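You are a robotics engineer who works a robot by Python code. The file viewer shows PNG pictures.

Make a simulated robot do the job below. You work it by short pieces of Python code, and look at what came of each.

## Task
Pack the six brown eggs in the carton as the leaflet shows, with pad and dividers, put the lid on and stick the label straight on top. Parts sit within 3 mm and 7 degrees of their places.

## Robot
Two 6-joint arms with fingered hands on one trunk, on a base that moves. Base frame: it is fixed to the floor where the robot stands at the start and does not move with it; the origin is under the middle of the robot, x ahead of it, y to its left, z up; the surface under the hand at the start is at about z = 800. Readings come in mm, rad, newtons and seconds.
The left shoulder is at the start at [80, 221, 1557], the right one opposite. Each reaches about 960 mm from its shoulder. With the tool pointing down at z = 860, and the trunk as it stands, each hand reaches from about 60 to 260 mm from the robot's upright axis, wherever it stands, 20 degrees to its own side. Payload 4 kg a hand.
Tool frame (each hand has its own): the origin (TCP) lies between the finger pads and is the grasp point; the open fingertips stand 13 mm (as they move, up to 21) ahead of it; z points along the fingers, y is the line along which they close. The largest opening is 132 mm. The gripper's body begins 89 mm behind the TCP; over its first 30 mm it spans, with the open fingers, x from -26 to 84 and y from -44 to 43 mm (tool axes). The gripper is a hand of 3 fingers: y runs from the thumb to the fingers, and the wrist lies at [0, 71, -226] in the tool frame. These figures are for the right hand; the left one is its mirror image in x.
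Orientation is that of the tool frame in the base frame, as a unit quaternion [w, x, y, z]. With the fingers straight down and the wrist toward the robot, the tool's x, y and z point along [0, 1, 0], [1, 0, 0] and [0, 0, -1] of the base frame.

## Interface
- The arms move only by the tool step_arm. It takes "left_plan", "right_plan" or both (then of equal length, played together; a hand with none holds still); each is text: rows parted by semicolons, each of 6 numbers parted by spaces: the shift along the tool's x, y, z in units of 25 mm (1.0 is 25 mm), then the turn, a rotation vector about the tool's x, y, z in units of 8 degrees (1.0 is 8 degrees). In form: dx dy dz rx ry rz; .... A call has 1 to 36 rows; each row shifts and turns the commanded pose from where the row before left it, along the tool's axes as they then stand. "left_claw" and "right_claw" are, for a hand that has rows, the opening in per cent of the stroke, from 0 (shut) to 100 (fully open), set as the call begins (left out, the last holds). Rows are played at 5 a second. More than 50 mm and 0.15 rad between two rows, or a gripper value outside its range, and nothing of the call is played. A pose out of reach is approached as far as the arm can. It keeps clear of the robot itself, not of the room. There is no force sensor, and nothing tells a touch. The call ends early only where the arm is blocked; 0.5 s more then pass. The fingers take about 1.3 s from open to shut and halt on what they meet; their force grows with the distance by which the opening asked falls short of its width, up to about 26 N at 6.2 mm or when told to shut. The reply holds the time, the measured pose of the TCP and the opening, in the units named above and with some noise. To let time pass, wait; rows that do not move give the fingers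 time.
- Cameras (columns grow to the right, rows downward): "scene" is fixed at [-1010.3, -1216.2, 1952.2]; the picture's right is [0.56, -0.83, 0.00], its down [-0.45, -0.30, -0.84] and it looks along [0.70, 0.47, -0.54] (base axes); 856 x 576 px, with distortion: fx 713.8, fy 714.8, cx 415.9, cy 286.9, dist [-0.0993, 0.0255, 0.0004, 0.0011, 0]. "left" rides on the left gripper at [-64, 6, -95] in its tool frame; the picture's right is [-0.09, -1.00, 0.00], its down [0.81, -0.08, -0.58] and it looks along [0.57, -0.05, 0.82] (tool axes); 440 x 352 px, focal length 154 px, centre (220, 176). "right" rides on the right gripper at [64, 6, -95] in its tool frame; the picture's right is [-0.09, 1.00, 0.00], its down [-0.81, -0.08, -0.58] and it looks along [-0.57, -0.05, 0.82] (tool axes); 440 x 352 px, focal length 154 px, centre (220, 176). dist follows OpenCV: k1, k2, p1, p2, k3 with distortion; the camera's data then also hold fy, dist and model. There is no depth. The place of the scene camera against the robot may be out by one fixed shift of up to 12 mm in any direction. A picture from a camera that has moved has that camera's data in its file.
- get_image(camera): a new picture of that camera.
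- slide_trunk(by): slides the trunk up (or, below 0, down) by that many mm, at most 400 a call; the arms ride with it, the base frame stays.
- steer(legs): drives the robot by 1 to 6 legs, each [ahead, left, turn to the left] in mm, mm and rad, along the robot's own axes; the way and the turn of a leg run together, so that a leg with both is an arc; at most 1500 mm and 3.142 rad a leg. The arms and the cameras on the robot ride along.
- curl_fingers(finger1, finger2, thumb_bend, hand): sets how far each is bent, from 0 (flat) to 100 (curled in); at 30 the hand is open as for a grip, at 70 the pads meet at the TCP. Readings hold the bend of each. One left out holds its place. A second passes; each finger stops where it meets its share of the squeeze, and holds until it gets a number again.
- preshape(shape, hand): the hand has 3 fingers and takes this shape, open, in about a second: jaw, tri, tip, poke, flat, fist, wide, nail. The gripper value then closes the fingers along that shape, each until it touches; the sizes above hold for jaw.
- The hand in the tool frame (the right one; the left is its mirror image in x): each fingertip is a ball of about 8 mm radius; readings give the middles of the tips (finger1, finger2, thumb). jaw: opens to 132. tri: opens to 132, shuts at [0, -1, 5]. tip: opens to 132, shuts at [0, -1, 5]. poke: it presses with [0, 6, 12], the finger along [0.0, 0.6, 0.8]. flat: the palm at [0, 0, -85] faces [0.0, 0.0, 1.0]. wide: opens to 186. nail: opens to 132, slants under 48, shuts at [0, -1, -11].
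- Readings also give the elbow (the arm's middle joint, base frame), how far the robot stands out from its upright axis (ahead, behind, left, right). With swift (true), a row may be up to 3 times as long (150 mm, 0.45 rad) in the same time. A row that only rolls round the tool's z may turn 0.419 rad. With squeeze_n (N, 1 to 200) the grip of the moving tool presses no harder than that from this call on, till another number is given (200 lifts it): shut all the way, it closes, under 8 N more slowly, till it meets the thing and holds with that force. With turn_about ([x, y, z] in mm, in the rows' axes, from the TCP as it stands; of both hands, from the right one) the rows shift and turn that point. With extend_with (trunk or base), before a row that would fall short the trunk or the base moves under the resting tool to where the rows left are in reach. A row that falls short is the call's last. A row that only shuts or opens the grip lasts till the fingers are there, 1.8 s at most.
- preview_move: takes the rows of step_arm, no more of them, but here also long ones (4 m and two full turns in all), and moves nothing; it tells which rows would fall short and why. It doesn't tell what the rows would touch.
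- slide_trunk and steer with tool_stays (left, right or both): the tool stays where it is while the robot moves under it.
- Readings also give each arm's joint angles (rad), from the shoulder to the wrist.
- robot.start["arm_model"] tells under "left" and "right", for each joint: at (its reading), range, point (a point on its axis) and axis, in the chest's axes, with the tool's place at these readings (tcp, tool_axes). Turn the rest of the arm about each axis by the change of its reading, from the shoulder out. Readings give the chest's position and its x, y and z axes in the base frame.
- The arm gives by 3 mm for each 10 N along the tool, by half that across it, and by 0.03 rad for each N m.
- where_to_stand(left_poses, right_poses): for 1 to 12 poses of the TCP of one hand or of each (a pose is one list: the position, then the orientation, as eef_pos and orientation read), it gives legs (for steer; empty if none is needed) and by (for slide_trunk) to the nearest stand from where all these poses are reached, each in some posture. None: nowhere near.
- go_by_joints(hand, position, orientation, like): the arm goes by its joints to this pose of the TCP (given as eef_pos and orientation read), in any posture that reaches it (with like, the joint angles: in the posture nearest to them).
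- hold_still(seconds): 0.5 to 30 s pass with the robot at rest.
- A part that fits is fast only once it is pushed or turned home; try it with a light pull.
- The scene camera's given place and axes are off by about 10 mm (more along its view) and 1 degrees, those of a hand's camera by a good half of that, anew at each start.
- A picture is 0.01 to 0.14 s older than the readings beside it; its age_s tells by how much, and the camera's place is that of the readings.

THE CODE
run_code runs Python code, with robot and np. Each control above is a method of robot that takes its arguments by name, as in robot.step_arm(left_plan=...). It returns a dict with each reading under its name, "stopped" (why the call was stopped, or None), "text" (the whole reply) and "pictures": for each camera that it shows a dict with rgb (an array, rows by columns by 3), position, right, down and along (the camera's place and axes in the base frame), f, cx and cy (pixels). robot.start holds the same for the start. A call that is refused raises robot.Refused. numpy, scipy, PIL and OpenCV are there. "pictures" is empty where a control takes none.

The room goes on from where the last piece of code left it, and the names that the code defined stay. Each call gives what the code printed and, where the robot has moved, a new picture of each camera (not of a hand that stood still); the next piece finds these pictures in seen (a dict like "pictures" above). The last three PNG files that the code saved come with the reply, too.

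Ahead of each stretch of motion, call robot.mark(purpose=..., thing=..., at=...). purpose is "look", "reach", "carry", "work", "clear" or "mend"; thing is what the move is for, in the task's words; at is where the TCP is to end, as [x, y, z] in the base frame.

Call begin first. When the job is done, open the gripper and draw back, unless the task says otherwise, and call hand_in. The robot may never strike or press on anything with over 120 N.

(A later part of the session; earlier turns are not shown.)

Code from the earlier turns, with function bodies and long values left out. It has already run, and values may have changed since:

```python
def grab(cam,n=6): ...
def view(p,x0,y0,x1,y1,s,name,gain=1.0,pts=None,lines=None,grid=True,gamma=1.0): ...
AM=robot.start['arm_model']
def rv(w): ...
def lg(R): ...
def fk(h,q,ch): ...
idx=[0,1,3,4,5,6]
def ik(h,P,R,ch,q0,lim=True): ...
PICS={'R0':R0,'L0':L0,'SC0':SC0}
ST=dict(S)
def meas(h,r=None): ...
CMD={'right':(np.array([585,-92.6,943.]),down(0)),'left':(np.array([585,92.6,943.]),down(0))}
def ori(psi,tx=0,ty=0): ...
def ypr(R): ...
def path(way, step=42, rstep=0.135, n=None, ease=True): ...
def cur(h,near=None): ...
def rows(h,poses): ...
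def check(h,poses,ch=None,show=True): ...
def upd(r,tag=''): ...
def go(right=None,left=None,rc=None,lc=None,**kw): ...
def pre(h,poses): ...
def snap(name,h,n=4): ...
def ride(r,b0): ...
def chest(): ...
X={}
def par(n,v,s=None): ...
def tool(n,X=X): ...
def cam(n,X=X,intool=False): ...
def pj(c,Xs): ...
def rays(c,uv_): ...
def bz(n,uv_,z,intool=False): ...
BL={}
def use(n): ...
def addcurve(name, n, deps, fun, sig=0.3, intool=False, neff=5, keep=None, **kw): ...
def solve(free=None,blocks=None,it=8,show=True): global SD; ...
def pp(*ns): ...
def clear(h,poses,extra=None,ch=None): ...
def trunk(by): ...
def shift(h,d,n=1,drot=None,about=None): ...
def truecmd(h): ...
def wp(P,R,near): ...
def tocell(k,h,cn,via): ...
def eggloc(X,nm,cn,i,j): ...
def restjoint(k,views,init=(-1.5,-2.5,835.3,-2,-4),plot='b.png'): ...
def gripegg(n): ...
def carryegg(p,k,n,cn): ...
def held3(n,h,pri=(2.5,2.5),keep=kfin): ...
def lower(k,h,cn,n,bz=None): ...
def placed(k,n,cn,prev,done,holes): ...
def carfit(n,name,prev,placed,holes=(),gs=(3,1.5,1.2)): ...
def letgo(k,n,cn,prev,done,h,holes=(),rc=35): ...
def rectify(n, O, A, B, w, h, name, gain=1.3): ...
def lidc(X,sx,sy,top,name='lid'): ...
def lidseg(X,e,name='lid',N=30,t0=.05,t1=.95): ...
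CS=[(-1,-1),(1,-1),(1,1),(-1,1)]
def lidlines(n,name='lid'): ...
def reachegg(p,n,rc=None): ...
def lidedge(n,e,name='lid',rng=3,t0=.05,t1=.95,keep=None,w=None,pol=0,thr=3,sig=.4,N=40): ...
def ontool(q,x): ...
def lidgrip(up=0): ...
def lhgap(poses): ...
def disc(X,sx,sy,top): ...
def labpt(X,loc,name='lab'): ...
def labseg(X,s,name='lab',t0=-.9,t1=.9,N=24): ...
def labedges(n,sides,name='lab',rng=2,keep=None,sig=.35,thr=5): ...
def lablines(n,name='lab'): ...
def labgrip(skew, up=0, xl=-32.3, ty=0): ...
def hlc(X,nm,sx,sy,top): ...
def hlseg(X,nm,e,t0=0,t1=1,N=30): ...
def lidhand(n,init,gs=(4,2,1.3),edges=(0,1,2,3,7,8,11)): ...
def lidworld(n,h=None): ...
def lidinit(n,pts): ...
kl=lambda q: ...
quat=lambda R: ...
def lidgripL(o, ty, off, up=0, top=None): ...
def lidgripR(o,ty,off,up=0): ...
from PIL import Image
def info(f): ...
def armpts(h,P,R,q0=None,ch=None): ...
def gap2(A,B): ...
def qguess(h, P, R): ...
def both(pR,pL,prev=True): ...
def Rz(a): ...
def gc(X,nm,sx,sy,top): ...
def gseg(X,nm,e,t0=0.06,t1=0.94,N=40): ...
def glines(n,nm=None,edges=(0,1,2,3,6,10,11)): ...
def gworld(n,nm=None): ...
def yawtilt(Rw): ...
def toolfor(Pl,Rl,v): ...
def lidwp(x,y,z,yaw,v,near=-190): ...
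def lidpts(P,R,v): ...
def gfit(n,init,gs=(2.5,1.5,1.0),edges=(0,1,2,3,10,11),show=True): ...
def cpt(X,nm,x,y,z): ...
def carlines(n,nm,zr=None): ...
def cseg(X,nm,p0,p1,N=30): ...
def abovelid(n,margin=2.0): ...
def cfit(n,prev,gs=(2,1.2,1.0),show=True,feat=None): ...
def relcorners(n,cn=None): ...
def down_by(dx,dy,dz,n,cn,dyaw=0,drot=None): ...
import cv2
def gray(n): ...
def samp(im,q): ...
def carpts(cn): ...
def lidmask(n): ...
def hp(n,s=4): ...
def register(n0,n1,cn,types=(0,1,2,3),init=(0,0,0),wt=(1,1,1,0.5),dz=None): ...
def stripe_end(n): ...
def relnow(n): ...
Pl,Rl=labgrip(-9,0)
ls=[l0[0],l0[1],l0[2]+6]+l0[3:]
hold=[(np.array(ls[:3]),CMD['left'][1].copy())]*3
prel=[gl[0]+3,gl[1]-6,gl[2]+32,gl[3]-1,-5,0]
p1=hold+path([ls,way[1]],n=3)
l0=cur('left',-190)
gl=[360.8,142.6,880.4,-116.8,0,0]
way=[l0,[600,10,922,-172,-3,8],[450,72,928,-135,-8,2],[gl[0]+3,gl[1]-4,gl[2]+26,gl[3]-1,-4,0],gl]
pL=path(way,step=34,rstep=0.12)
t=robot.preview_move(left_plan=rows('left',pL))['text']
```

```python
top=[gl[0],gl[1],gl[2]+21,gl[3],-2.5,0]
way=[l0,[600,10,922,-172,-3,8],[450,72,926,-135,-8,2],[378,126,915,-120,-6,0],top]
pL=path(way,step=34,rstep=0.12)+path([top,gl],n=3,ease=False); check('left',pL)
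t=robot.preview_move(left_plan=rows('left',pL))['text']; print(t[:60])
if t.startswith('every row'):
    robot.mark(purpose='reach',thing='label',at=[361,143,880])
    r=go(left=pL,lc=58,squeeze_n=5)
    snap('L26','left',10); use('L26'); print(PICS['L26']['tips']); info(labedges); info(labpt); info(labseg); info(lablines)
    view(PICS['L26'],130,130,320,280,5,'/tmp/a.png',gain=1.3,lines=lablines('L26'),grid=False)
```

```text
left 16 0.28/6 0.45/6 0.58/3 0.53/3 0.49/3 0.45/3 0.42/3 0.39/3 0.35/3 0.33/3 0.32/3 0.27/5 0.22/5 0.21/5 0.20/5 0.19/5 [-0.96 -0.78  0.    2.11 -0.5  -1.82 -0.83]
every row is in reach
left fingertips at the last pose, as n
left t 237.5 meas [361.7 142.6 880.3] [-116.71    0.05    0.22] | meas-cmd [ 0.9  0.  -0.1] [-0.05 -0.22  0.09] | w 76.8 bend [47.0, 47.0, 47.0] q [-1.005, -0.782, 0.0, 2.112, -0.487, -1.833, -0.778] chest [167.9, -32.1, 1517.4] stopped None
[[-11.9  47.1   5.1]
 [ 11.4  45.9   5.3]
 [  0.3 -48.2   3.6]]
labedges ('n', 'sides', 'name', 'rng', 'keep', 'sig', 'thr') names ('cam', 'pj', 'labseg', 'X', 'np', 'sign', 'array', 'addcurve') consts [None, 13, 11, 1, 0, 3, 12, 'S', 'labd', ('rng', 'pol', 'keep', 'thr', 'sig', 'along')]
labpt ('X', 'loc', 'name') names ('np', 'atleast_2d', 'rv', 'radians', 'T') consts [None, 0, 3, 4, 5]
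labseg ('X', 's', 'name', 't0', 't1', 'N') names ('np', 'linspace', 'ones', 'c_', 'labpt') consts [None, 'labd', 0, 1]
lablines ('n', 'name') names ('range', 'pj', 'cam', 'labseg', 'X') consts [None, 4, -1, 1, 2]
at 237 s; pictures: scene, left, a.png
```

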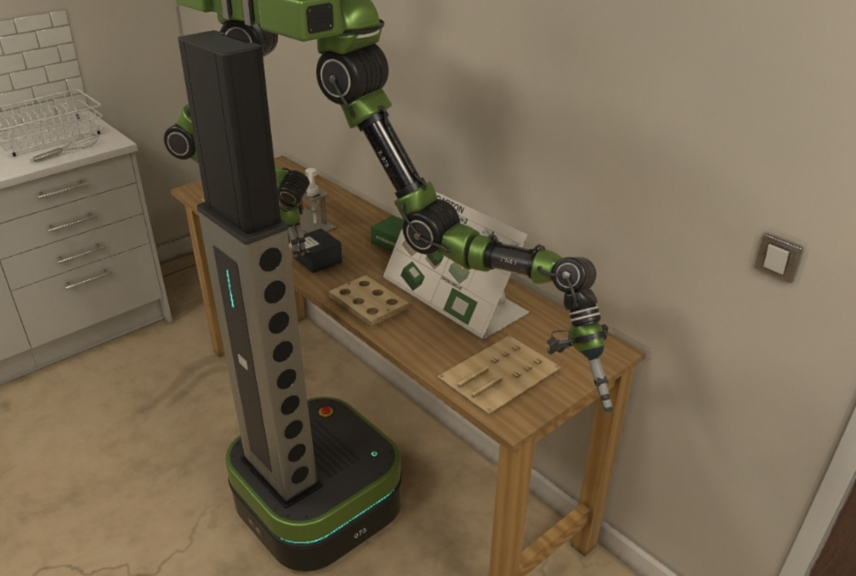

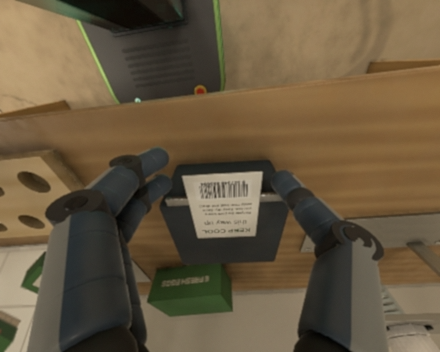

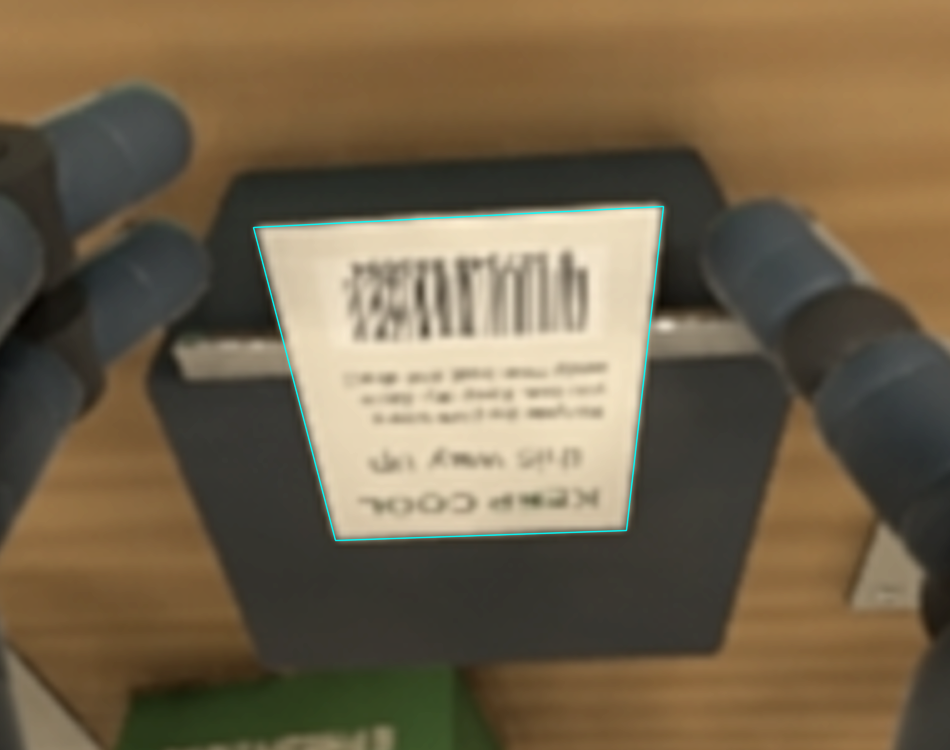

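```python
RB1=Rl.T@Rz(X['lab'][3])
def bpt(X,nm,loc):
    v=X[nm]; return v[:3]+np.atleast_2d(loc)@(rv(np.radians(v[3:]))@RB1).T if False else v[:3]+np.atleast_2d(loc)@(RB1@rv(np.radians(v[3:]))).T
BE={0:((-1,-1),(-1,1)),1:((-1,1),(1,1)),2:((1,1),(1,-1)),3:((1,-1),(-1,-1))}
def bseg(X,nm,e,t0=0.06,t1=0.94,N=30):
    d=X['labd']; a=np.r_[np.array(BE[e][0])*d,0]; b=np.r_[np.array(BE[e][1])*d,0]
    return bpt(X,nm,a+(b-a)*np.linspace(t0,t1,N)[:,None])
def blines(n,nm=None):
    nm=nm or 'b'+n; c=cam(n,X,True); return [pj(c,bseg(X,nm,e,0,1,5)) for e in range(4)]
def bfit(n,init,gs=(3,1.5,1.0),rngs=None,show=True,thr=4):
    use(n); nm='b'+n; par(nm,init,(5,5,5,10,10,5)); rngs=rngs or {}
    for k in [k for k in BL if k.startswith(nm+'E')]: BL.pop(k)
    for i,rng in enumerate(gs):
        for e in range(4):
            t=rngs.get(e,(0.06,0.94))
            addcurve(nm+'E%d'%e,n,[nm,'labd'],(lambda X,nm=nm,e=e,t=t:bseg(X,nm,e,*t)),sig=0.25,intool=True,rng=rng,thr=thr)
        solve(free=[nm],blocks=lambda k:k.startswith(nm+'E'),show=show and i==len(gs)-1)
    pp(nm); return X[nm]
def bworld(n):
    P,R=tool(n,X); v=X['b'+n]; return P+R@v[:3],R@RB1@rv(np.radians(v[3:]))
def tipsinlab(n):
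    v=X['b'+n]; Rb=RB1@rv(np.radians(v[3:])); return ((PICS[n]['tips']-v[:3])@Rb).round(1)
P,R=tool('L26',X); init=np.r_[R.T@(X['lab'][:3]-P),0,0,0]
bfit('L26',init); Pw,Rw=bworld('L26'); print(Pw,yawtilt(Rw)); print(tipsinlab('L26'))
print('by world model',((PICS['L26']['tips']@R.T+P-X['lab'][:3])@Rz(X['lab'][3])).round(1))
```

```text
rms 0.22 {}
bL26 [37.51 -6.29  5.5  -0.15 -0.   -0.35] +- [0.22 0.1  0.22 0.4  0.18 0.19]
[397.69 131.05 875.35] [-17.99   0.25  -0.2 ]
[[-56.9 -45.3   0.3]
 [-33.7 -47.7   0.1]
 [-30.5  47.    2. ]]
by world model [[-56.7 -45.1  -0.4]
 [-33.5 -47.4  -0.5]
 [-30.2  47.3   1.1]]
at 237 s; pictures: none, as the robot has not moved
```

```python
robot.mark(purpose='carry',thing='label',at=[670,-8,880])
pL=shift('left',np.array([0,0,-1.3]),1)
pL=pL+pL*3
r=go(left=pL,lc=41.7,squeeze_n=5)
snap('L27','left',10); print(PICS['L27']['tips'])
bfit('L27',X['bL26']+[0,0,-1,0,0,0],rngs={1:(0.25,0.94),3:(0.06,0.75)}); Pw,Rw=bworld('L27'); print(Pw,yawtilt(Rw)); print(tipsinlab('L27'))
view(PICS['L27'],130,130,320,280,5,'/tmp/a.png',gain=1.3,lines=blines('L27'),grid=False)
```

```text
left t 238.8 meas [361.7 142.5 878.9] [-116.71    0.03    0.11] | meas-cmd [ 0.9 -0.1 -0.2] [-0.03 -0.11  0.09] | w 56.0 bend [54.0, 53.0, 53.0] q [-1.002, -0.782, 0.0, 2.108, -0.489, -1.829, -0.78] chest [167.8, -31.7, 1517.3] stopped None
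[[-11.4  34.6   4.7]
 [ 11.9  35.8   5.4]
 [  0.5 -37.8   4.2]]
rms 0.17 {}
bL27 [38.22 -5.68  4.47 -0.18 -0.17 -0.15] +- [0.25 0.12 0.24 0.43 0.19 0.25]
[398.54 130.55 874.53] [-17.8    0.34  -0.18]
[[-55.2 -32.2  -0.2]
 [-32.4 -36.9  -1. ]
 [-32.3  37.5   0.5]]
at 239 s; pictures: scene, left, a.png
```

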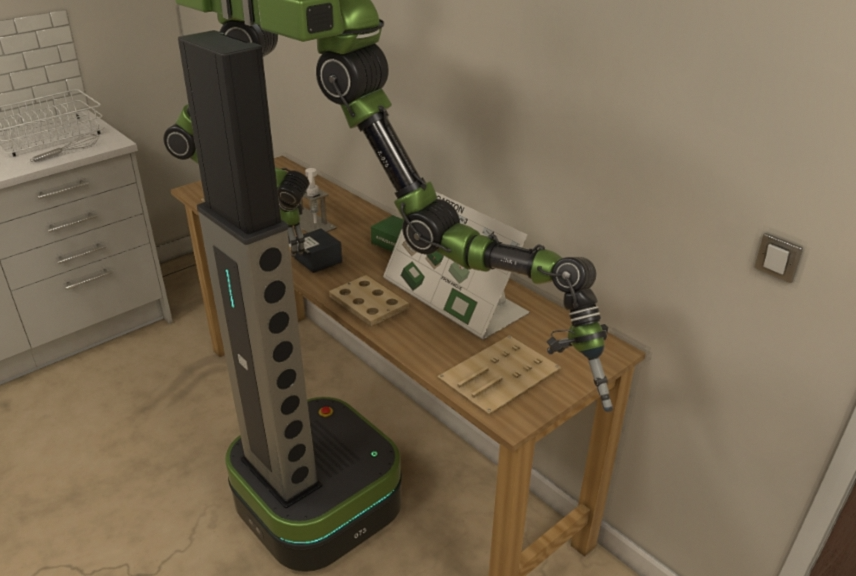

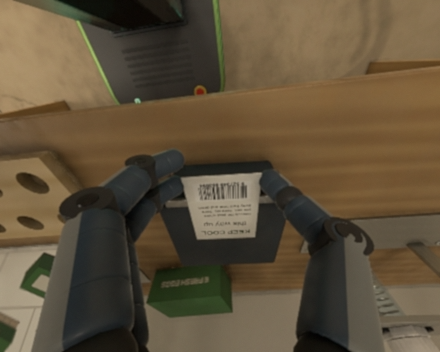

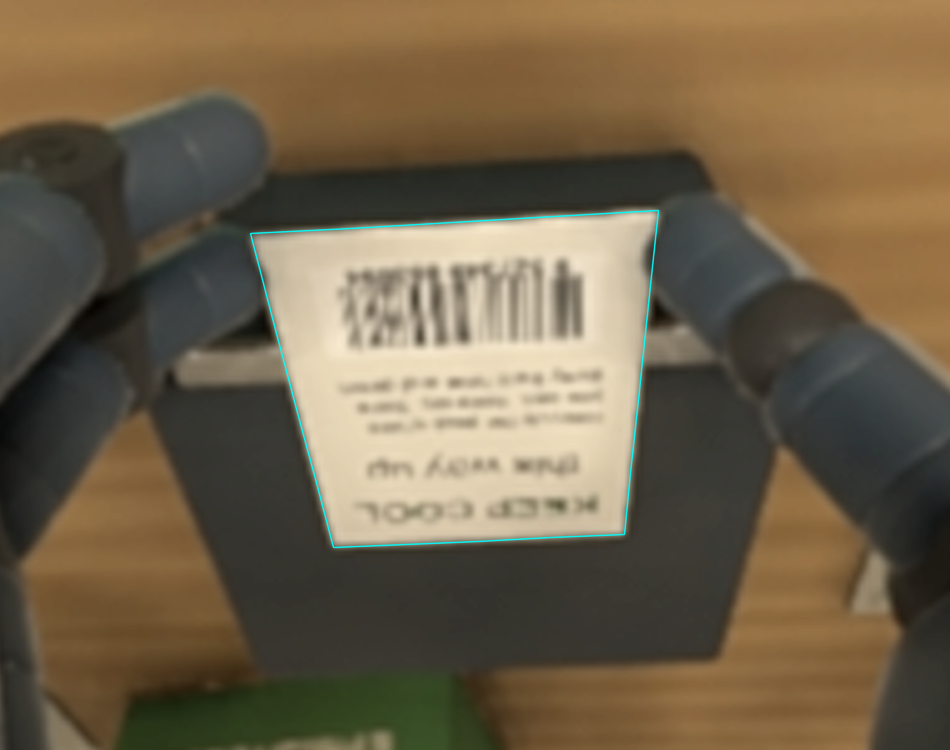

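```python
pL=shift('left',np.array([0,0,8.0]),3)
r=go(left=pL)
snap('L28','left',10); print(PICS['L28']['tips'])
view(PICS['L28'],130,130,320,280,5,'/tmp/a.png',gain=1.3,lines=blines('L28','bL27'),grid=False)
```

```text
left t 239.8 meas [360.6 142.8 887.4] [-116.71    0.03    0.11] | meas-cmd [-0.2  0.2  0.3] [-0.03 -0.11  0.09] | w 54.7 bend [54.0, 54.0, 53.0] q [-0.998, -0.791, 0.0, 2.135, -0.492, -1.843, -0.792] chest [167.5, -32.2, 1517.4] stopped None
[[-12.3  35.5   4.5]
 [ 12.5  35.1   5.3]
 [  0.4 -35.5   4.2]]
at 240 s; pictures: scene, left, a.png
```

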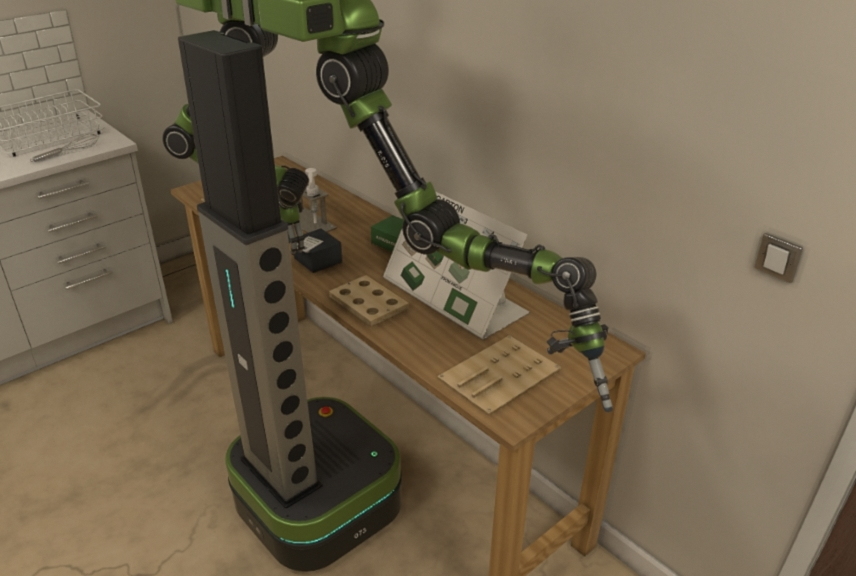

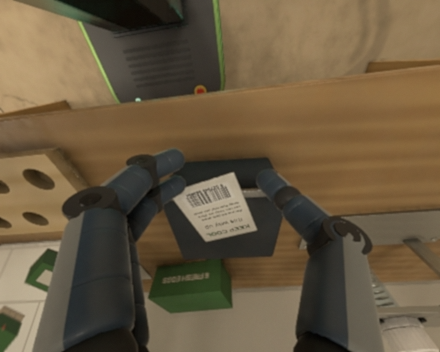

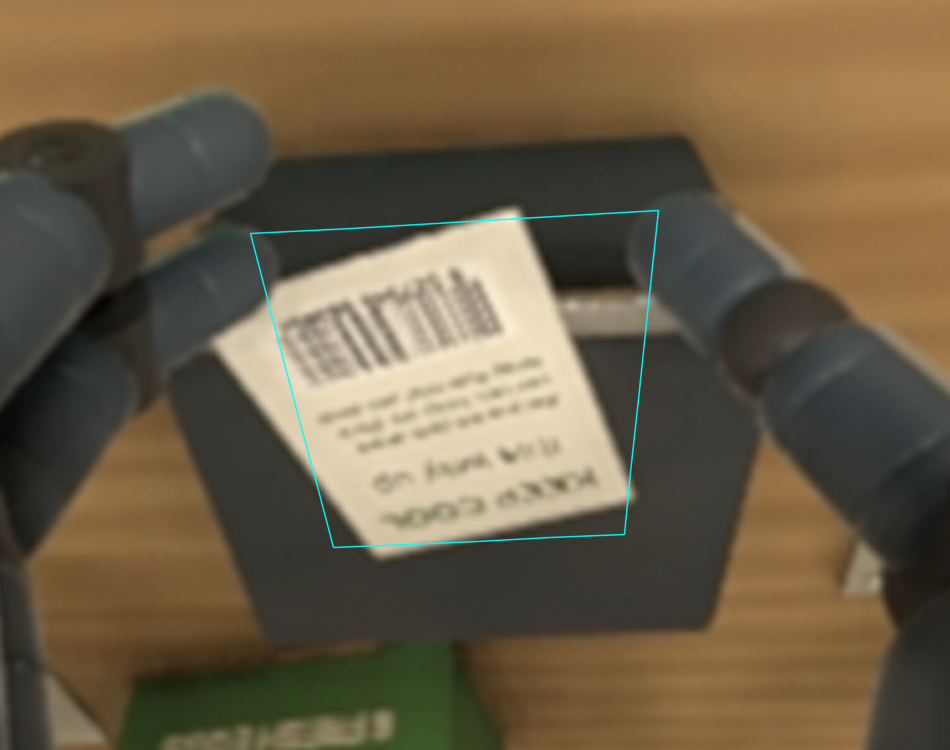

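```python
use('L28'); c=cam('L28',X)
def px(zx,zy): return (130+zx/5-0.0,130+zy/5-0.0)
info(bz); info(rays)
def onplane(n,q,z):
    c=cam(n,X); K=c[2]; d=c[1]@np.array([(q[0]-K[1])/K[0],(q[1]-K[2])/K[0],1.0]); return c[0]+d*(z-c[0][2])/d[2]
Cs=np.array([onplane('L28',px(*q),876) for q in [(520,208),(636,497),(380,559),(213,343)]]); print(Cs.round(1))
print([np.linalg.norm(Cs[i]-Cs[(i+1)%4]).round(1) for i in range(4)])
d=Cs[1]-Cs[0]; d2=Cs[2]-Cs[3]; yaw=np.degrees(np.arctan2((d+d2)[1],(d+d2)[0])); cen=Cs.mean(0); print(cen,yaw)
par('lab5',np.r_[cen,yaw,0,0],(3,3,0.7,3,1,1))
for rng in (2.5,1.5,1):
    labedges('L28',(0,1,2,3),'lab5',rng=rng,keep=lambda q: q[0]>188 or q[1]>204)
    solve(free=['lab5','dL28'],blocks=lambda k:k.startswith('lab5'),show=rng<1.2)
pp('lab5','dL28','dis','disd'); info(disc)
view(PICS['L28'],130,130,320,280,5,'/tmp/a.png',gain=1.6,lines=lablines('L28','lab5'),grid=False)
PICS['SC12']=grab('scene',8); view(PICS['SC12'],280,215,350,280,13,'/tmp/b.png',gain=1.6,grid=False)
```

```text
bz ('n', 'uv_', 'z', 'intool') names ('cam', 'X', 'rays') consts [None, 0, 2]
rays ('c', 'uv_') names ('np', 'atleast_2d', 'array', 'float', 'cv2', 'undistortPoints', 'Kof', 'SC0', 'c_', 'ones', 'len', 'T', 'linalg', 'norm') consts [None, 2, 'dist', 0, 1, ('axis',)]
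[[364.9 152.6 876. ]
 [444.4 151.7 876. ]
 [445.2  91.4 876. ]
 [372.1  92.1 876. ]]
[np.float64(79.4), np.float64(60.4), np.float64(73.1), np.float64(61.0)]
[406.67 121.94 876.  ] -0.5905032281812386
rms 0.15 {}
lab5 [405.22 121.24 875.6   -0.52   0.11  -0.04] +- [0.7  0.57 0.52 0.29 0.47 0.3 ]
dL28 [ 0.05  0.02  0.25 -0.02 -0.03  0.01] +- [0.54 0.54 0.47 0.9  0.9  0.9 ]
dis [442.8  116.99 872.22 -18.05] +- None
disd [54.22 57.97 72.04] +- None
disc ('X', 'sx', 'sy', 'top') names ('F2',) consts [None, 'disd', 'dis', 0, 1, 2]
at 240 s; pictures: a.png, b.png
```

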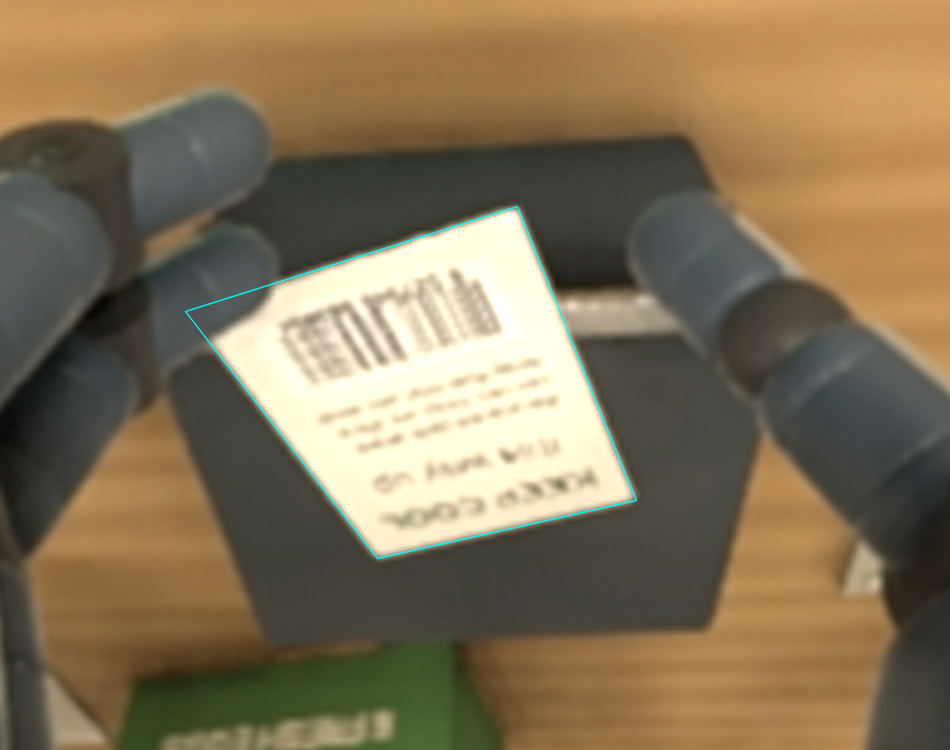

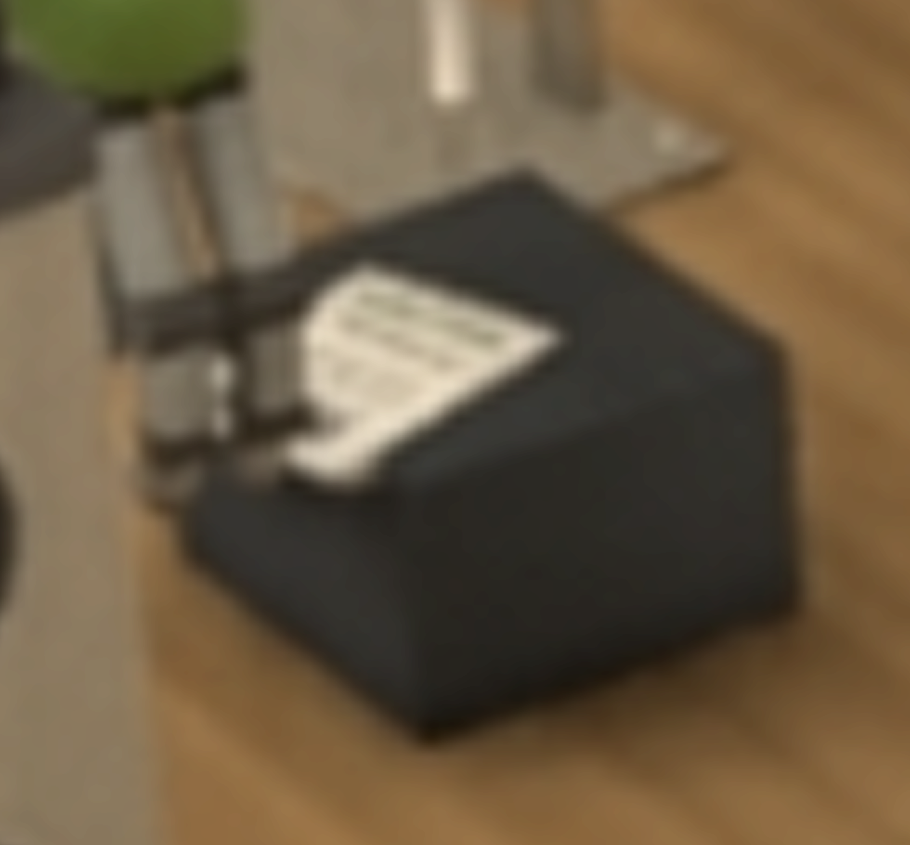

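```python
o=X['dis']; Rd=Rz(o[3])
def indis(P): return (np.atleast_2d(P)-np.r_[o[:2],0])@Rd
print('label corners in dispenser frame\n',indis(labpt(X,np.array([[sx*40.6,sy*30.5,0] for sx,sy in CS]),'lab5')).round(1))
def ortho2(n,z,x0,x1,y0,y1,s,name,gain=1.6):
    xs=np.arange(x1,x0,-1/s); ys=np.arange(y1,y0,-1/s); YY,XX=np.meshgrid(ys,xs)
    Pw=np.c_[XX.ravel(),YY.ravel(),np.full(XX.size,z)]@Rd.T+np.r_[o[:2],0]
    q=pj(cam(n,X),Pw).astype(np.float32); im=cv2.remap(PICS[n]['rgb'],q[:,0].reshape(XX.shape),q[:,1].reshape(XX.shape),cv2.INTER_CUBIC)
    im=np.clip(im.astype(float)*gain,0,255).astype(np.uint8).copy()
    for x in range(int(np.ceil(x0/10)*10),int(x1),10): cv2.line(im,(0,int((x1-x)*s)),(25,int((x1-x)*s)),(255,255,0),1); cv2.putText(im,str(x),(28,int((x1-x)*s)+4),0,0.45,(255,255,0),1)
    for y in range(int(np.ceil(y0/10)*10),int(y1),10): cv2.line(im,(int((y1-y)*s),0),(int((y1-y)*s),15),(255,255,0),1); cv2.putText(im,str(y),(int((y1-y)*s)-10,28),0,0.45,(255,255,0),1)
    Image.fromarray(im).save(name)
ortho2('L28',875,-100,15,-65,65,7.5,'/tmp/a.png')
ortho2('L26',875,-100,15,-65,65,7.5,'/tmp/b.png')
view(PICS['SC10'],280,220,350,280,13,'/tmp/c.png',gain=1.6,grid=False)
```

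```text
label corners in dispenser frame
 [[-66.6 -48.9 875.5]
 [ 10.9 -24.5 875.6]
 [ -7.5  33.7 875.7]
 [-84.9   9.3 875.6]]
at 240 s; pictures: a.png, b.png, c.png
```

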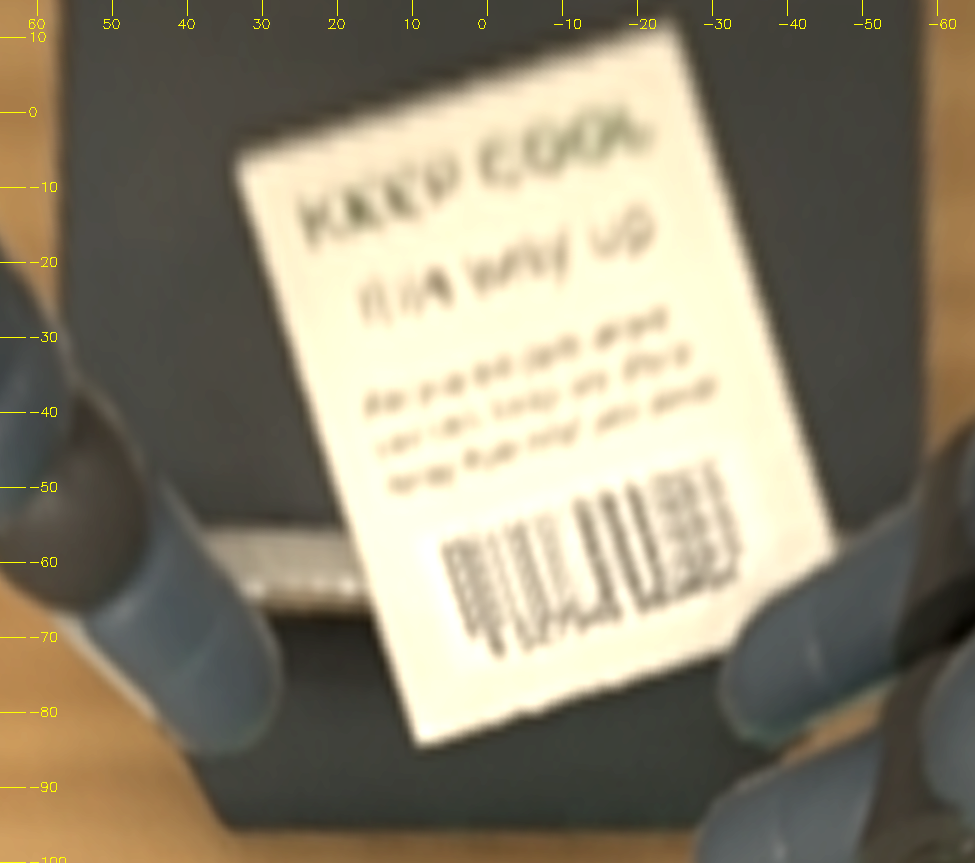

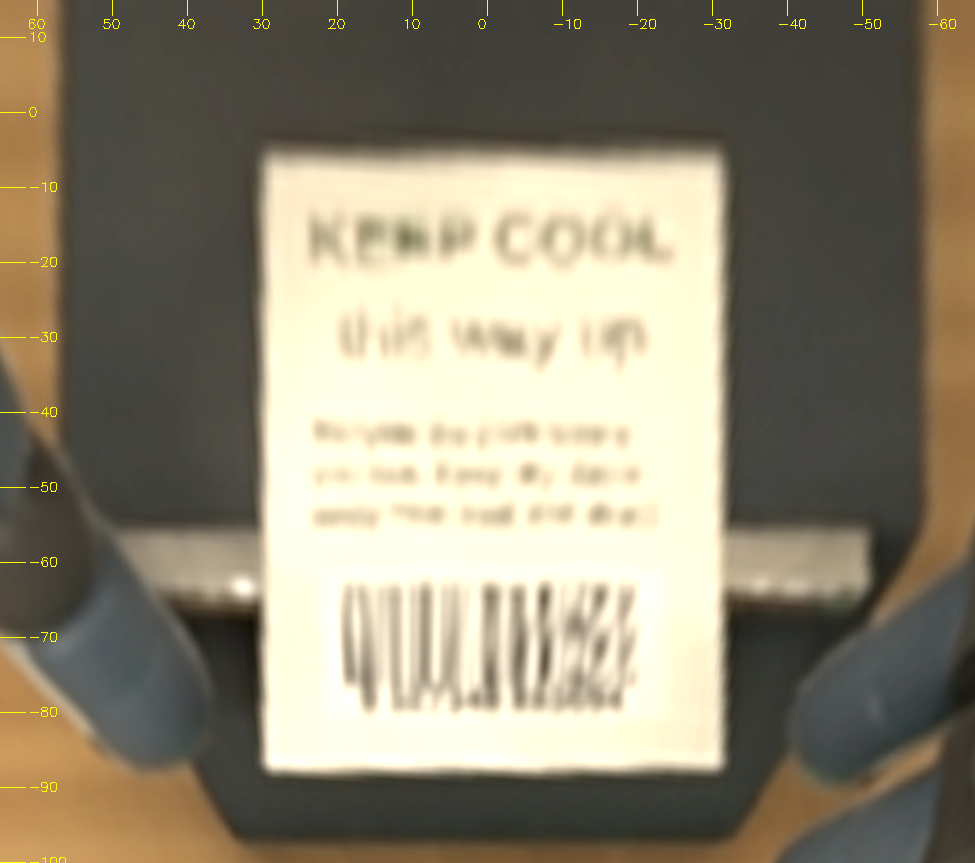

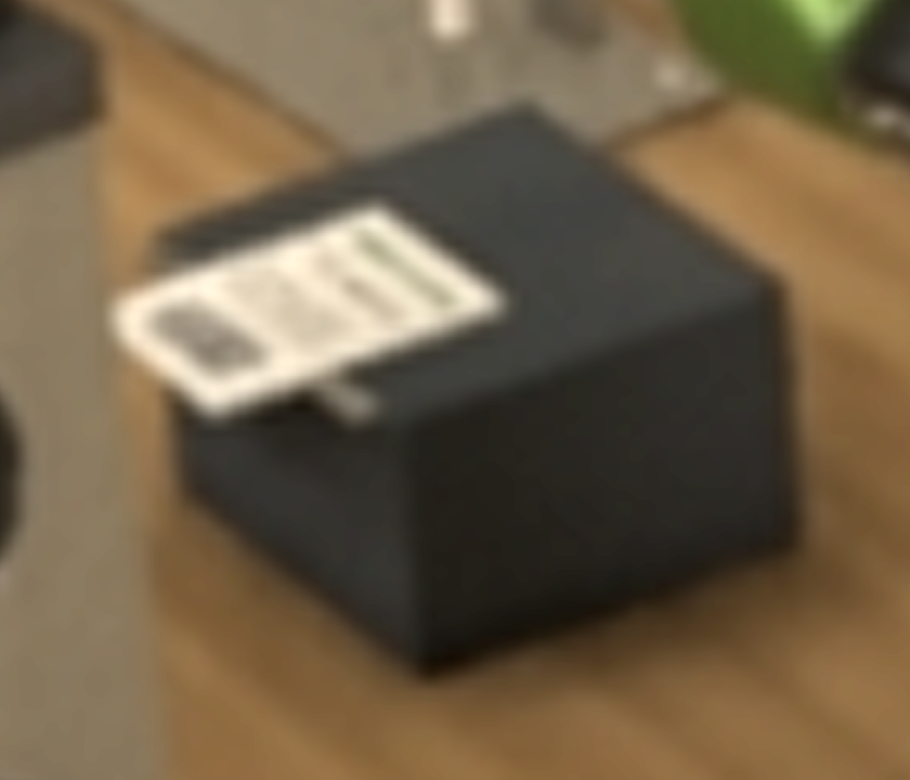

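```python
Pw=np.array([-61,-51,875.0])@Rd.T+np.r_[o[:2],0]; c0=cam('L26',X)[0]
for z in (875,872,869,866,863):
    Pz=c0+(Pw-c0)*(z-c0[2])/(Pw[2]-c0[2]); q=pj(cam('SC10',X),Pz)[0]; print(z,indis(Pz).round(1),((q-[280,220])*13).round())
print('top corner',((pj(cam('SC10',X),np.array([-54.2,-58,874.5])@Rd.T+np.r_[o[:2],0])[0]-[280,220])*13).round())
print('label corners',((pj(cam('SC10',X),labpt(X,np.array([[sx*40.6,sy*30.5,0] for sx,sy in CS]),'lab'))-[280,220])*13).round())
def flatR(head,pitch):
    # tool z along the heading, pitched down; tool y up
    h,p=np.radians([head,pitch]); z=np.array([np.cos(h)*np.cos(p),np.sin(h)*np.cos(p),-np.sin(p)]); y=np.array([np.cos(h)*np.sin(p),np.sin(h)*np.sin(p),np.cos(p)])
    return np.c_[np.cross(y,z),y,z]
print(np.abs(flatR(20,10)-ori(20,-80,0)).max(),np.abs(flatR(20,10)-ori(20,80,0)).max())
ch0=chest(); hd=ch0[3]
def chs(b,l,t=0): return [ch0[0]+b*np.cos(hd)-l*np.sin(hd),ch0[1]+b*np.sin(hd)+l*np.cos(hd),ch0[2]+t,hd]
rg=np.array(AM['left']['range'])
def walk(poses,ch,q=None):
    q=np.array(ST['left_joint angles']) if q is None else q; Q=[];M=[]
    for P,R in poses:
        q,e=ik('left',P,R,ch,q,False); Q.append(q); M.append(np.minimum(q-rg[:,0],rg[:,1]-q)[idx].min() if e<1 else -9)
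    return np.array(Q),np.array(M)
Ppick=np.array([367,132,875.0])
for b in (-200,-260,-320,-380):
  for l in (0,80):
    ch=chs(b,l); d=np.r_[ch[0]-ch0[0],ch[1]-ch0[1],0]
    s0=wp(CMD['left'][0]+d,CMD['left'][1],-120)
    pre_=list(Ppick-flatR(-4,3)[:,2]*40)+[-4,-87,0]
    ps=path([s0,pre_,list(Ppick)+[-4,-87,0]],step=30,rstep=0.12)
    Q,M=walk(ps,ch); print(b,l,len(ps),'min margin %.2f'%M.min(),'max step %.2f'%np.abs(np.diff(Q,axis=0)).max(),'min|q6| %.2f'%np.abs(Q[:,5]).min(),Q[-1].round(2))
```

```text
875 [[-61. -51. 875.]] [354. 412.]
872 [[-58.1 -52.7 872. ]] [369. 422.]
869 [[-55.2 -54.3 869. ]] [384. 432.]
866 [[-52.3 -56.  866. ]] [400. 442.]
863 [[-49.5 -57.7 863. ]] [415. 452.]
top corner [394. 416.]
label corners [[211. 413.]
 [507. 305.]
 [374. 208.]
 [ 81. 312.]]
1.1102230246251565e-16 1.969615506024416
-200 0 25 min margin -3.67 max step 0.50 min|q6| 0.72 [ 5.54 -0.6   0.    1.55 -1.09 -0.72 -4.58]
-200 80 25 min margin -3.25 max step 1.05 min|q6| 1.06 [ 5.12 -0.45  0.    1.49 -0.95 -1.06 -4.43]
-260 0 25 min margin -3.99 max step 0.67 min|q6| 0.52 [ 5.86 -0.49  0.    1.51 -1.   -0.52 -4.91]
-260 80 25 min margin -0.43 max step 0.19 min|q6| 0.86 [ 2.29 -0.99  0.    1.45  0.78 -1.1  -2.71]
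-320 0 26 min margin -0.99 max step 0.19 min|q6| 1.22 [ 2.85 -1.    0.    1.43  0.36 -1.22 -2.94]
-320 80 26 min margin 0.21 max step 0.96 min|q6| 0.72 [-0.64 -0.28  0.    1.37 -0.95 -0.72  1.45]
-380 0 26 min margin 0.22 max step 0.77 min|q6| 0.44 [-0.22 -0.22  0.    1.33 -0.74 -0.44  0.98]
-380 80 26 min margin 0.21 max step 0.49 min|q6| 0.64 [-0.51 -0.15  0.    1.26 -0.9  -0.64  1.31]
at 240 s; pictures: none, as the robot has not moved
```

```python
import time
def simrel(cases,T=1.25,dt=2e-4):
    # cases: theta0,d,y0,mu_t,mu_l,wmax ; label frame: +x toward far edge. world: far edge at x=0, hand on the -x side
    C=np.array(cases,float); n=len(C); th=np.radians(C[:,0]); a,b,t=0.040,0.030,0.0005; m=0.003; I=m/3*np.array([b*b,a*a,a*a+b*b]); r=0.0086
    ex=np.c_[np.cos(th),0*th,-np.sin(th)]; ez=np.c_[np.sin(th),0*th,np.cos(th)]; ey=np.tile([0,1.0,0],(n,1)); R=np.stack([ex,ey,ez],2)
    p=-a*ex+t*ez; v=np.zeros((n,3)); w=np.zeros((n,3))
    B0=p+ex*(-a+C[:,1:2]/1000)+ey*C[:,2:3]/1000-ez*(t+r)
    cor=np.array([[sx*a,sy*b,-t] for sx in(-1,1) for sy in(-1,1)]); S=np.zeros((n,4,3)); St=np.zeros((n,3)); k=400.;c=0.5
    def fr(Sb,nrm,pen,vr,mu):
        vn=(vr*nrm).sum(-1); N=np.maximum(0,k*pen-c*vn)*(pen>0); vt=vr-vn[...,None]*nrm
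        Sb=(Sb+vt*dt); Sb=Sb-(Sb*nrm).sum(-1)[...,None]*nrm; F=-k*Sb-0.3*c*vt; f=np.linalg.norm(F,axis=-1)+1e-12; sc=np.minimum(1,mu*N/f); F=F*sc[...,None]
        Sb=np.where((sc<1)[...,None],-F/k,Sb); return F+N[...,None]*nrm,Sb
    up=np.zeros((n,4,3)); up[...,2]=1; ar=np.arange(n)
    for i in range(int(T/dt)):
        tt=max(0,i*dt-0.05); s=np.minimum(0.05*tt,C[:,5]/2000); sv=np.where(s<C[:,5]/2000,0.05*(tt>0),0); sl=np.radians(45-0.43*s*2000); om=np.radians(0.43*2000)*sv
        B=B0-ez*s[:,None]; ax=-(ex*np.cos(sl)[:,None]+ez*np.sin(sl)[:,None])
        rc=np.einsum('nij,kj->nki',R,cor); pc=p[:,None]+rc; vc=v[:,None]+np.cross(w[:,None],rc)
        F,S=fr(S,up,-pc[...,2],vc,C[:,4:5]); Ft=F.sum(1); Tq=np.cross(rc,F).sum(1)
        Bs=B[:,None]+ax[:,None]*np.linspace(0,0.012,13)[None,:,None]; L=np.einsum('nji,nkj->nki',R,Bs-p[:,None]); Q=np.clip(L,[-a,-b,-t],[a,b,t]); D=np.linalg.norm(L-Q,axis=2); j=D.argmin(1)
        q=np.einsum('nij,nj->ni',R,Q[ar,j]); nr=(p+q-Bs[ar,j]); nr/=np.linalg.norm(nr,axis=1)[:,None]
        vr=v+np.cross(w,q)-(-ez*sv[:,None]+np.cross(ey*om[:,None],p+q-B))
        F2_,St=fr(St,nr,r-D[ar,j],vr,C[:,3]); Ft=Ft+F2_; Tq=Tq+np.cross(q,F2_)
        v=v+dt*(Ft/m+[0,0,-9.81]); wb=np.einsum('nji,nj->ni',R,w); tb=np.einsum('nji,nj->ni',R,Tq); wb=wb+dt*(tb-np.cross(wb,I*wb))/I; w=np.einsum('nij,nj->ni',R,wb)
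        p=p+dt*v; R=R+dt*np.cross(w[:,:,None],R,axis=1)
        if i%20==0: Uu,_,Vv=np.linalg.svd(R); R=Uu@Vv
    return np.c_[(p[:,0]+a)*1000,p[:,1]*1000,np.degrees(np.arctan2(R[:,1,0],R[:,0,0])),np.degrees(np.arcsin(-R[:,2,0]))]
cases=[(th,5.5,y0,mt,ml,100) for th in (35,45,55) for y0 in (0,14) for mt,ml in ((1,0.3),(1,0.6),(1,1),(1.5,0.4),(1.5,0.8),(2,0.6))]
t0=time.time(); out=simrel(cases); print(time.time()-t0)
for c_,o_ in zip(cases,out): print(c_,o_.round(1))
```

```text
6.99541163444519
(35, 5.5, 0, 1, 0.3, 100) [-4.3  0.   0.   0. ]
(35, 5.5, 0, 1, 0.6, 100) [-1.2  0.   0.  -0. ]
(35, 5.5, 0, 1, 1, 100) [ 0.  0.  0. -0.]
(35, 5.5, 0, 1.5, 0.4, 100) [-7.  0.  0.  0.]
(35, 5.5, 0, 1.5, 0.8, 100) [-3.3  0.   0.   0. ]
(35, 5.5, 0, 2, 0.6, 100) [-6.7  0.   0.   0. ]
(35, 5.5, 14, 1, 0.3, 100) [-4.1  0.8  0.8  0. ]
(35, 5.5, 14, 1, 0.6, 100) [-1.2  0.3  0.2 -0. ]
(35, 5.5, 14, 1, 1, 100) [ 0. -0.  0. -0.]
(35, 5.5, 14, 1.5, 0.4, 100) [-6.9  1.1  1.6 -0. ]
(35, 5.5, 14, 1.5, 0.8, 100) [-2.8  0.4  0.7 -0. ]
(35, 5.5, 14, 2, 0.6, 100) [-6.6  1.   1.6 -0. ]
(45, 5.5, 0, 1, 0.3, 100) [ 1.  0.  0. -0.]
(45, 5.5, 0, 1, 0.6, 100) [0.3 0.  0.  0. ]
(45, 5.5, 0, 1, 1, 100) [0.1 0.  0.  0. ]
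(45, 5.5, 0, 1.5, 0.4, 100) [-4.  0.  0.  0.]
(45, 5.5, 0, 1.5, 0.8, 100) [-2.9  0.   0.   0. ]
(45, 5.5, 0, 2, 0.6, 100) [-4.7  0.   0.   0. ]
(45, 5.5, 14, 1, 0.3, 100) [ 0.7  0.5 -0.6  0. ]
(45, 5.5, 14, 1, 0.6, 100) [ 0.9  0.4 -0.7 -0. ]
(45, 5.5, 14, 1, 1, 100) [ 0.2  0.  -0.  -0. ]
(45, 5.5, 14, 1.5, 0.4, 100) [-3.7  0.9  0.7  0. ]
(45, 5.5, 14, 1.5, 0.8, 100) [-2.6  0.5  0.7 -0. ]
(45, 5.5, 14, 2, 0.6, 100) [-4.6  0.7  1.2  0. ]
(55, 5.5, 0, 1, 0.3, 100) [5.3 0.  0.  0. ]
(55, 5.5, 0, 1, 0.6, 100) [0.6 0.  0.  0. ]
(55, 5.5, 0, 1, 1, 100) [0.5 0.  0.  0. ]
(55, 5.5, 0, 1.5, 0.4, 100) [0.1 0.  0.  0. ]
(55, 5.5, 0, 1.5, 0.8, 100) [0.5 0.  0.  0. ]
(55, 5.5, 0, 2, 0.6, 100) [-4.1  0.   0.  -0. ]
(55, 5.5, 14, 1, 0.3, 100) [ 5.7  0.4 -2.1  0. ]
(55, 5.5, 14, 1, 0.6, 100) [ 1.2  0.8 -1.3  0. ]
(55, 5.5, 14, 1, 1, 100) [ 0.5  0.  -0.   0. ]
(55, 5.5, 14, 1.5, 0.4, 100) [-0.1  0.8 -0.4  0. ]
(55, 5.5, 14, 1.5, 0.8, 100) [ 0.5 -0.   0.1 -0. ]
(55, 5.5, 14, 2, 0.6, 100) [-3.5  0.9  1.   0. ]
at 240 s; pictures: none, as the robot has not moved
```

```python
def pinchpose(L,pitch=12,y0=13,dt_=4.5,dz=0.3,head=None):
    R=flatR(L[3] if head is None else head,pitch); Rb=Rz(L[3])
    # point midway between the ball centres when shut on the label
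    off=0.5*17.2*np.tan(np.radians(pitch+3.0))
    mid=np.r_[L[:2],L[2]-0.5+dz]+Rb@np.array([-40.3+dt_+off,y0,0])
    return mid-R@np.array([0,0,4.7]),R
Pp,Rp=pinchpose(X['lab5']); print(Pp,ypr(Rp))
def laypose(lid,th=52,y0=13,d=6.8):
    hdg=lid[3]-90; R=flatR(hdg,th-3); Rb=Rz(hdg); far=np.array(lid[:3])+Rb@np.array([40.3,0,0])
    mid=far+Rb@np.array([-(80.6-d)*np.cos(np.radians(th)),y0,(80.6-d)*np.sin(np.radians(th))])
    return mid-R@np.array([0,0,4.7]),R
Py,Ry=laypose(X['lid3']); print(Py,ypr(Ry))
qpk=np.array([-0.5,-0.4,0,1.5,-0.9,-0.6,1.2]); qly=np.array([0,0.5,0,1,0,-1,-1.4])
def mg(q): return np.minimum(q-rg[:,0],rg[:,1]-q)[idx].min()
for b in (-220,-250,-280):
  for t in (0,-100,-150):
    ch=chs(b,0,t); s=''
    for nm_,(P,R),q0 in [('pre',(Pp-Rp[:,2]*45,Rp),qpk),('pick',(Pp,Rp),qpk),('lay',(Py,Ry),qly),('press',(np.array([666,-44,878.]),flatR(-96,62)),qly)]:
        q,e=ik('left',P,R,ch,q0,False); s+=f' | {nm_} {mg(q):.2f} e{e:.0f} '+str(q[idx].round(2))
    print(b,t,s)
```

```text
[367.25 134.58 876.38] [ -0.52 -78.     0.  ]
[679.85 -36.88 926.47] [-96.31 -41.     0.  ]
-220 0  | pre 0.50 e0 [-0.93 -0.65  1.73 -0.77 -0.95  1.59] | pick 0.57 e0 [-0.56 -0.58  1.67 -0.72 -0.74  1.26] | lay 0.18 e8 [-0.01  0.92  0.21  0.01 -1.11 -1.41] | press 0.18 e20 [-0.1   0.88  0.21 -0.24 -1.1  -1.19]
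-220 -100  | pre 0.38 e0 [-0.93 -0.77  2.09 -0.67 -1.13  1.41] | pick 0.45 e0 [-0.56 -0.7   2.04 -0.58 -0.94  1.06] | lay 0.41 e0 [-0.    0.76  0.84  0.02 -1.59 -1.42] | press 0.47 e0 [-0.1   0.77  0.71 -0.2  -1.54 -1.31]
-220 -150  | pre 0.31 e0 [-0.92 -0.81  2.26 -0.64 -1.23  1.33] | pick 0.36 e0 [-0.56 -0.74  2.21 -0.54 -1.04  0.98] | lay 0.27 e0 [-0.    0.75  0.99  0.02 -1.74 -1.42] | press 0.30 e0 [-0.1   0.75  0.91 -0.2  -1.71 -1.34]
-250 0  | pre 0.55 e0 [-0.7  -0.6   1.71 -0.74 -0.84  1.38] | pick 0.63 e0 [-0.44 -0.52  1.65 -0.65 -0.7   1.11] | lay 0.18 e26 [-0.01  0.94  0.21 -0.01 -1.07 -1.38] | press 0.18 e38 [-0.1   0.89  0.21 -0.25 -1.05 -1.16]
-250 -100  | pre 0.43 e0 [-0.7  -0.72  2.08 -0.62 -1.03  1.19] | pick 0.52 e0 [-0.44 -0.63  2.02 -0.51 -0.91  0.91] | lay 0.46 e0 [-0.    0.93  0.5   0.02 -1.43 -1.42] | press 0.18 e3 [-0.1   1.03  0.21 -0.21 -1.29 -1.26]
-250 -150  | pre 0.33 e0 [-0.7  -0.75  2.24 -0.58 -1.13  1.1 ] | pick 0.39 e0 [-0.44 -0.66  2.18 -0.47 -1.03  0.83] | lay 0.38 e0 [-0.    0.88  0.74  0.02 -1.63 -1.42] | press 0.43 e0 [-0.1   0.9   0.62 -0.2  -1.58 -1.32]
-280 0  | pre 0.60 e0 [-0.56 -0.55  1.69 -0.68 -0.77  1.21] | pick 0.69 e0 [-0.37 -0.46  1.61 -0.6  -0.68  0.99] | lay 0.18 e45 [-0.02  0.94  0.21 -0.03 -1.02 -1.34] | press 0.18 e57 [-0.1   0.9   0.21 -0.27 -1.01 -1.14]
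-280 -100  | pre 0.50 e0 [-0.56 -0.65  2.05 -0.56 -0.98  1.02] | pick 0.58 e0 [-0.36 -0.56  1.98 -0.46 -0.91  0.8 ] | lay 0.18 e14 [-0.01  1.08  0.21  0.01 -1.25 -1.4 ] | press 0.18 e22 [-0.1   1.03  0.21 -0.22 -1.23 -1.23]
-280 -150  | pre 0.35 e0 [-0.56 -0.68  2.21 -0.52 -1.1   0.94] | pick 0.42 e0 [-0.36 -0.58  2.14 -0.42 -1.03  0.73] | lay 0.18 e2 [-0.    1.15  0.21  0.02 -1.35 -1.42] | press 0.18 e9 [-0.09  1.1   0.21 -0.21 -1.35 -1.27]
at 240 s; pictures: none, as the robot has not moved
```

```python
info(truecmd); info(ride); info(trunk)
robot.mark(purpose='mend',thing='label',at=[143,200,887])
r=robot.steer(legs=[[-225,0,0]]); upd(r)
print(r['stopped'],r['robot x, y, heading'],r['left_eef_pos'],r['left_joint angles'],r['right_eef_pos'],chest())
```

```text
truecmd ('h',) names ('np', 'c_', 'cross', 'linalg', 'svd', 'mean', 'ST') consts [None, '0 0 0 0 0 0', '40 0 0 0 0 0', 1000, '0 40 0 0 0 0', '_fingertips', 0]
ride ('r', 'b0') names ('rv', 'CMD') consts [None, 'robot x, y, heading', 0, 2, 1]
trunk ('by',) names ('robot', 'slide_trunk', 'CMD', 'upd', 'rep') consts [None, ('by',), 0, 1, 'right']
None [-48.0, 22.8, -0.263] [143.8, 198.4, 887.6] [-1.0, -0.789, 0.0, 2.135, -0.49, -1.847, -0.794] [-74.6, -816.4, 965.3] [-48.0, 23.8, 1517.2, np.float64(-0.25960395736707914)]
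at 242 s; pictures: scene, right, left
```

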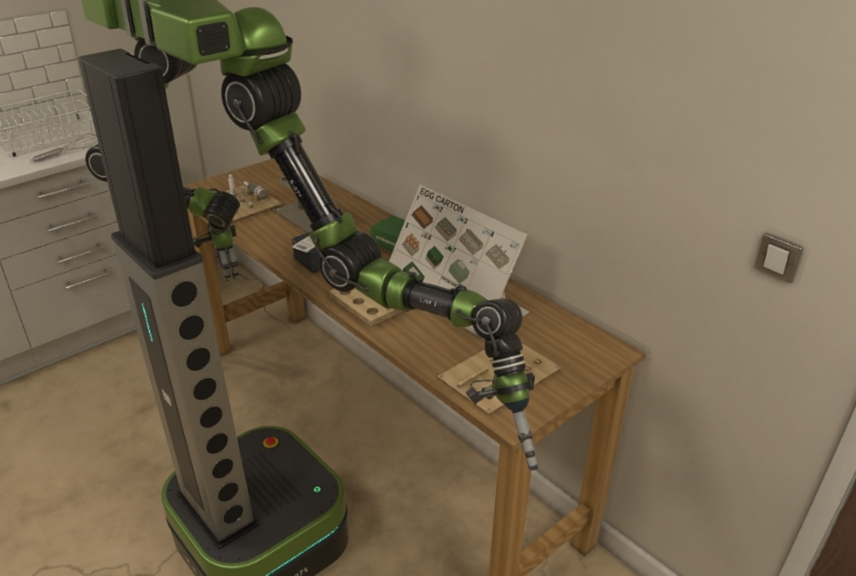

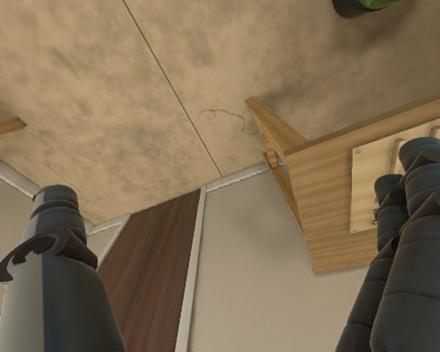

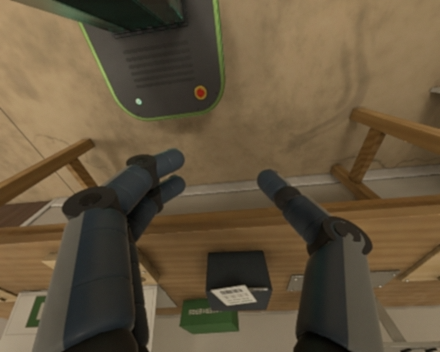

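```python
for h in ('left','right'): CMD[h]=truecmd(h)
print(CMD['left'][0],ypr(CMD['left'][1]),meas('left') if False else '')
def jpath(h,P1,R1,qs,step=34,rstep=0.125,ch=None):
    ch=ch or chest(); P0,R0=CMD[h]
    q0,_=ik(h,P0,R0,ch,np.array(ST[h+'_joint angles']),False); q1,e=ik(h,P1,R1,ch,qs,False)
    ts=np.linspace(0,1,200); F=[fk(h,q0+(q1-q0)*t,ch)[:2] for t in ts]
    s=np.r_[0,np.cumsum([max(np.linalg.norm(F[i+1][0]-F[i][0])/step,np.linalg.norm(lg(F[i][1].T@F[i+1][1]))/rstep) for i in range(199)])]
    n=int(np.ceil(s[-1]))+1; w=np.ones(n); w[0]=0.5; w[-1]=0.5; tt=np.interp(np.cumsum(w)/w.sum()*s[-1],s,ts)
    out=[fk(h,q0+(q1-q0)*t,ch)[:2] for t in tt]; out[-1]=(np.array(P1,float),R1); return out,q1
Ppre=Pp-Rp[:,2]*45+np.array([0,0,113.])
pL,q1=jpath('left',Ppre,Rp,qpk); print(q1); check('left',pL); print(np.round([a for a,b in pL]).astype(int).tolist())
print(robot.preview_move(left_plan=rows('left',pL))['text'])
```

```text
[143.79 199.19 886.99] [-116.94   -0.06    0.06] 
[-0.9  -0.78  0.    2.14 -0.66 -1.15  1.37]
left 20 0.19/5 0.23/5 0.26/5 0.30/5 0.34/5 0.37/2 0.37/2 0.37/2 0.37/2 0.37/2 0.37/2 0.37/2 0.37/2 0.37/2 0.37/2 0.37/2 0.37/2 0.37/2 0.37/2 0.37/2 [-0.9  -0.78  0.    2.14 -0.66 -1.15  1.37]
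[[151, 194, 887], [165, 183, 887], [178, 172, 889], [192, 163, 892], [206, 154, 896], [219, 146, 902], [231, 139, 908], [243, 133, 916], [255, 128, 924], [265, 125, 932], [275, 122, 941], [284, 121, 949], [292, 120, 958], [299, 121, 966], [306, 122, 974], [311, 124, 981], [316, 127, 987], [319, 130, 993], [322, 133, 997], [323, 135, 999]]
every row is in reach
left fingertips at the last pose, as now bent (base frame): [[336.0, 123.0, 1032.0], [336.0, 147.0, 1032.0], [320.0, 135.0, 963.0]]
at 242 s; pictures: scene
```

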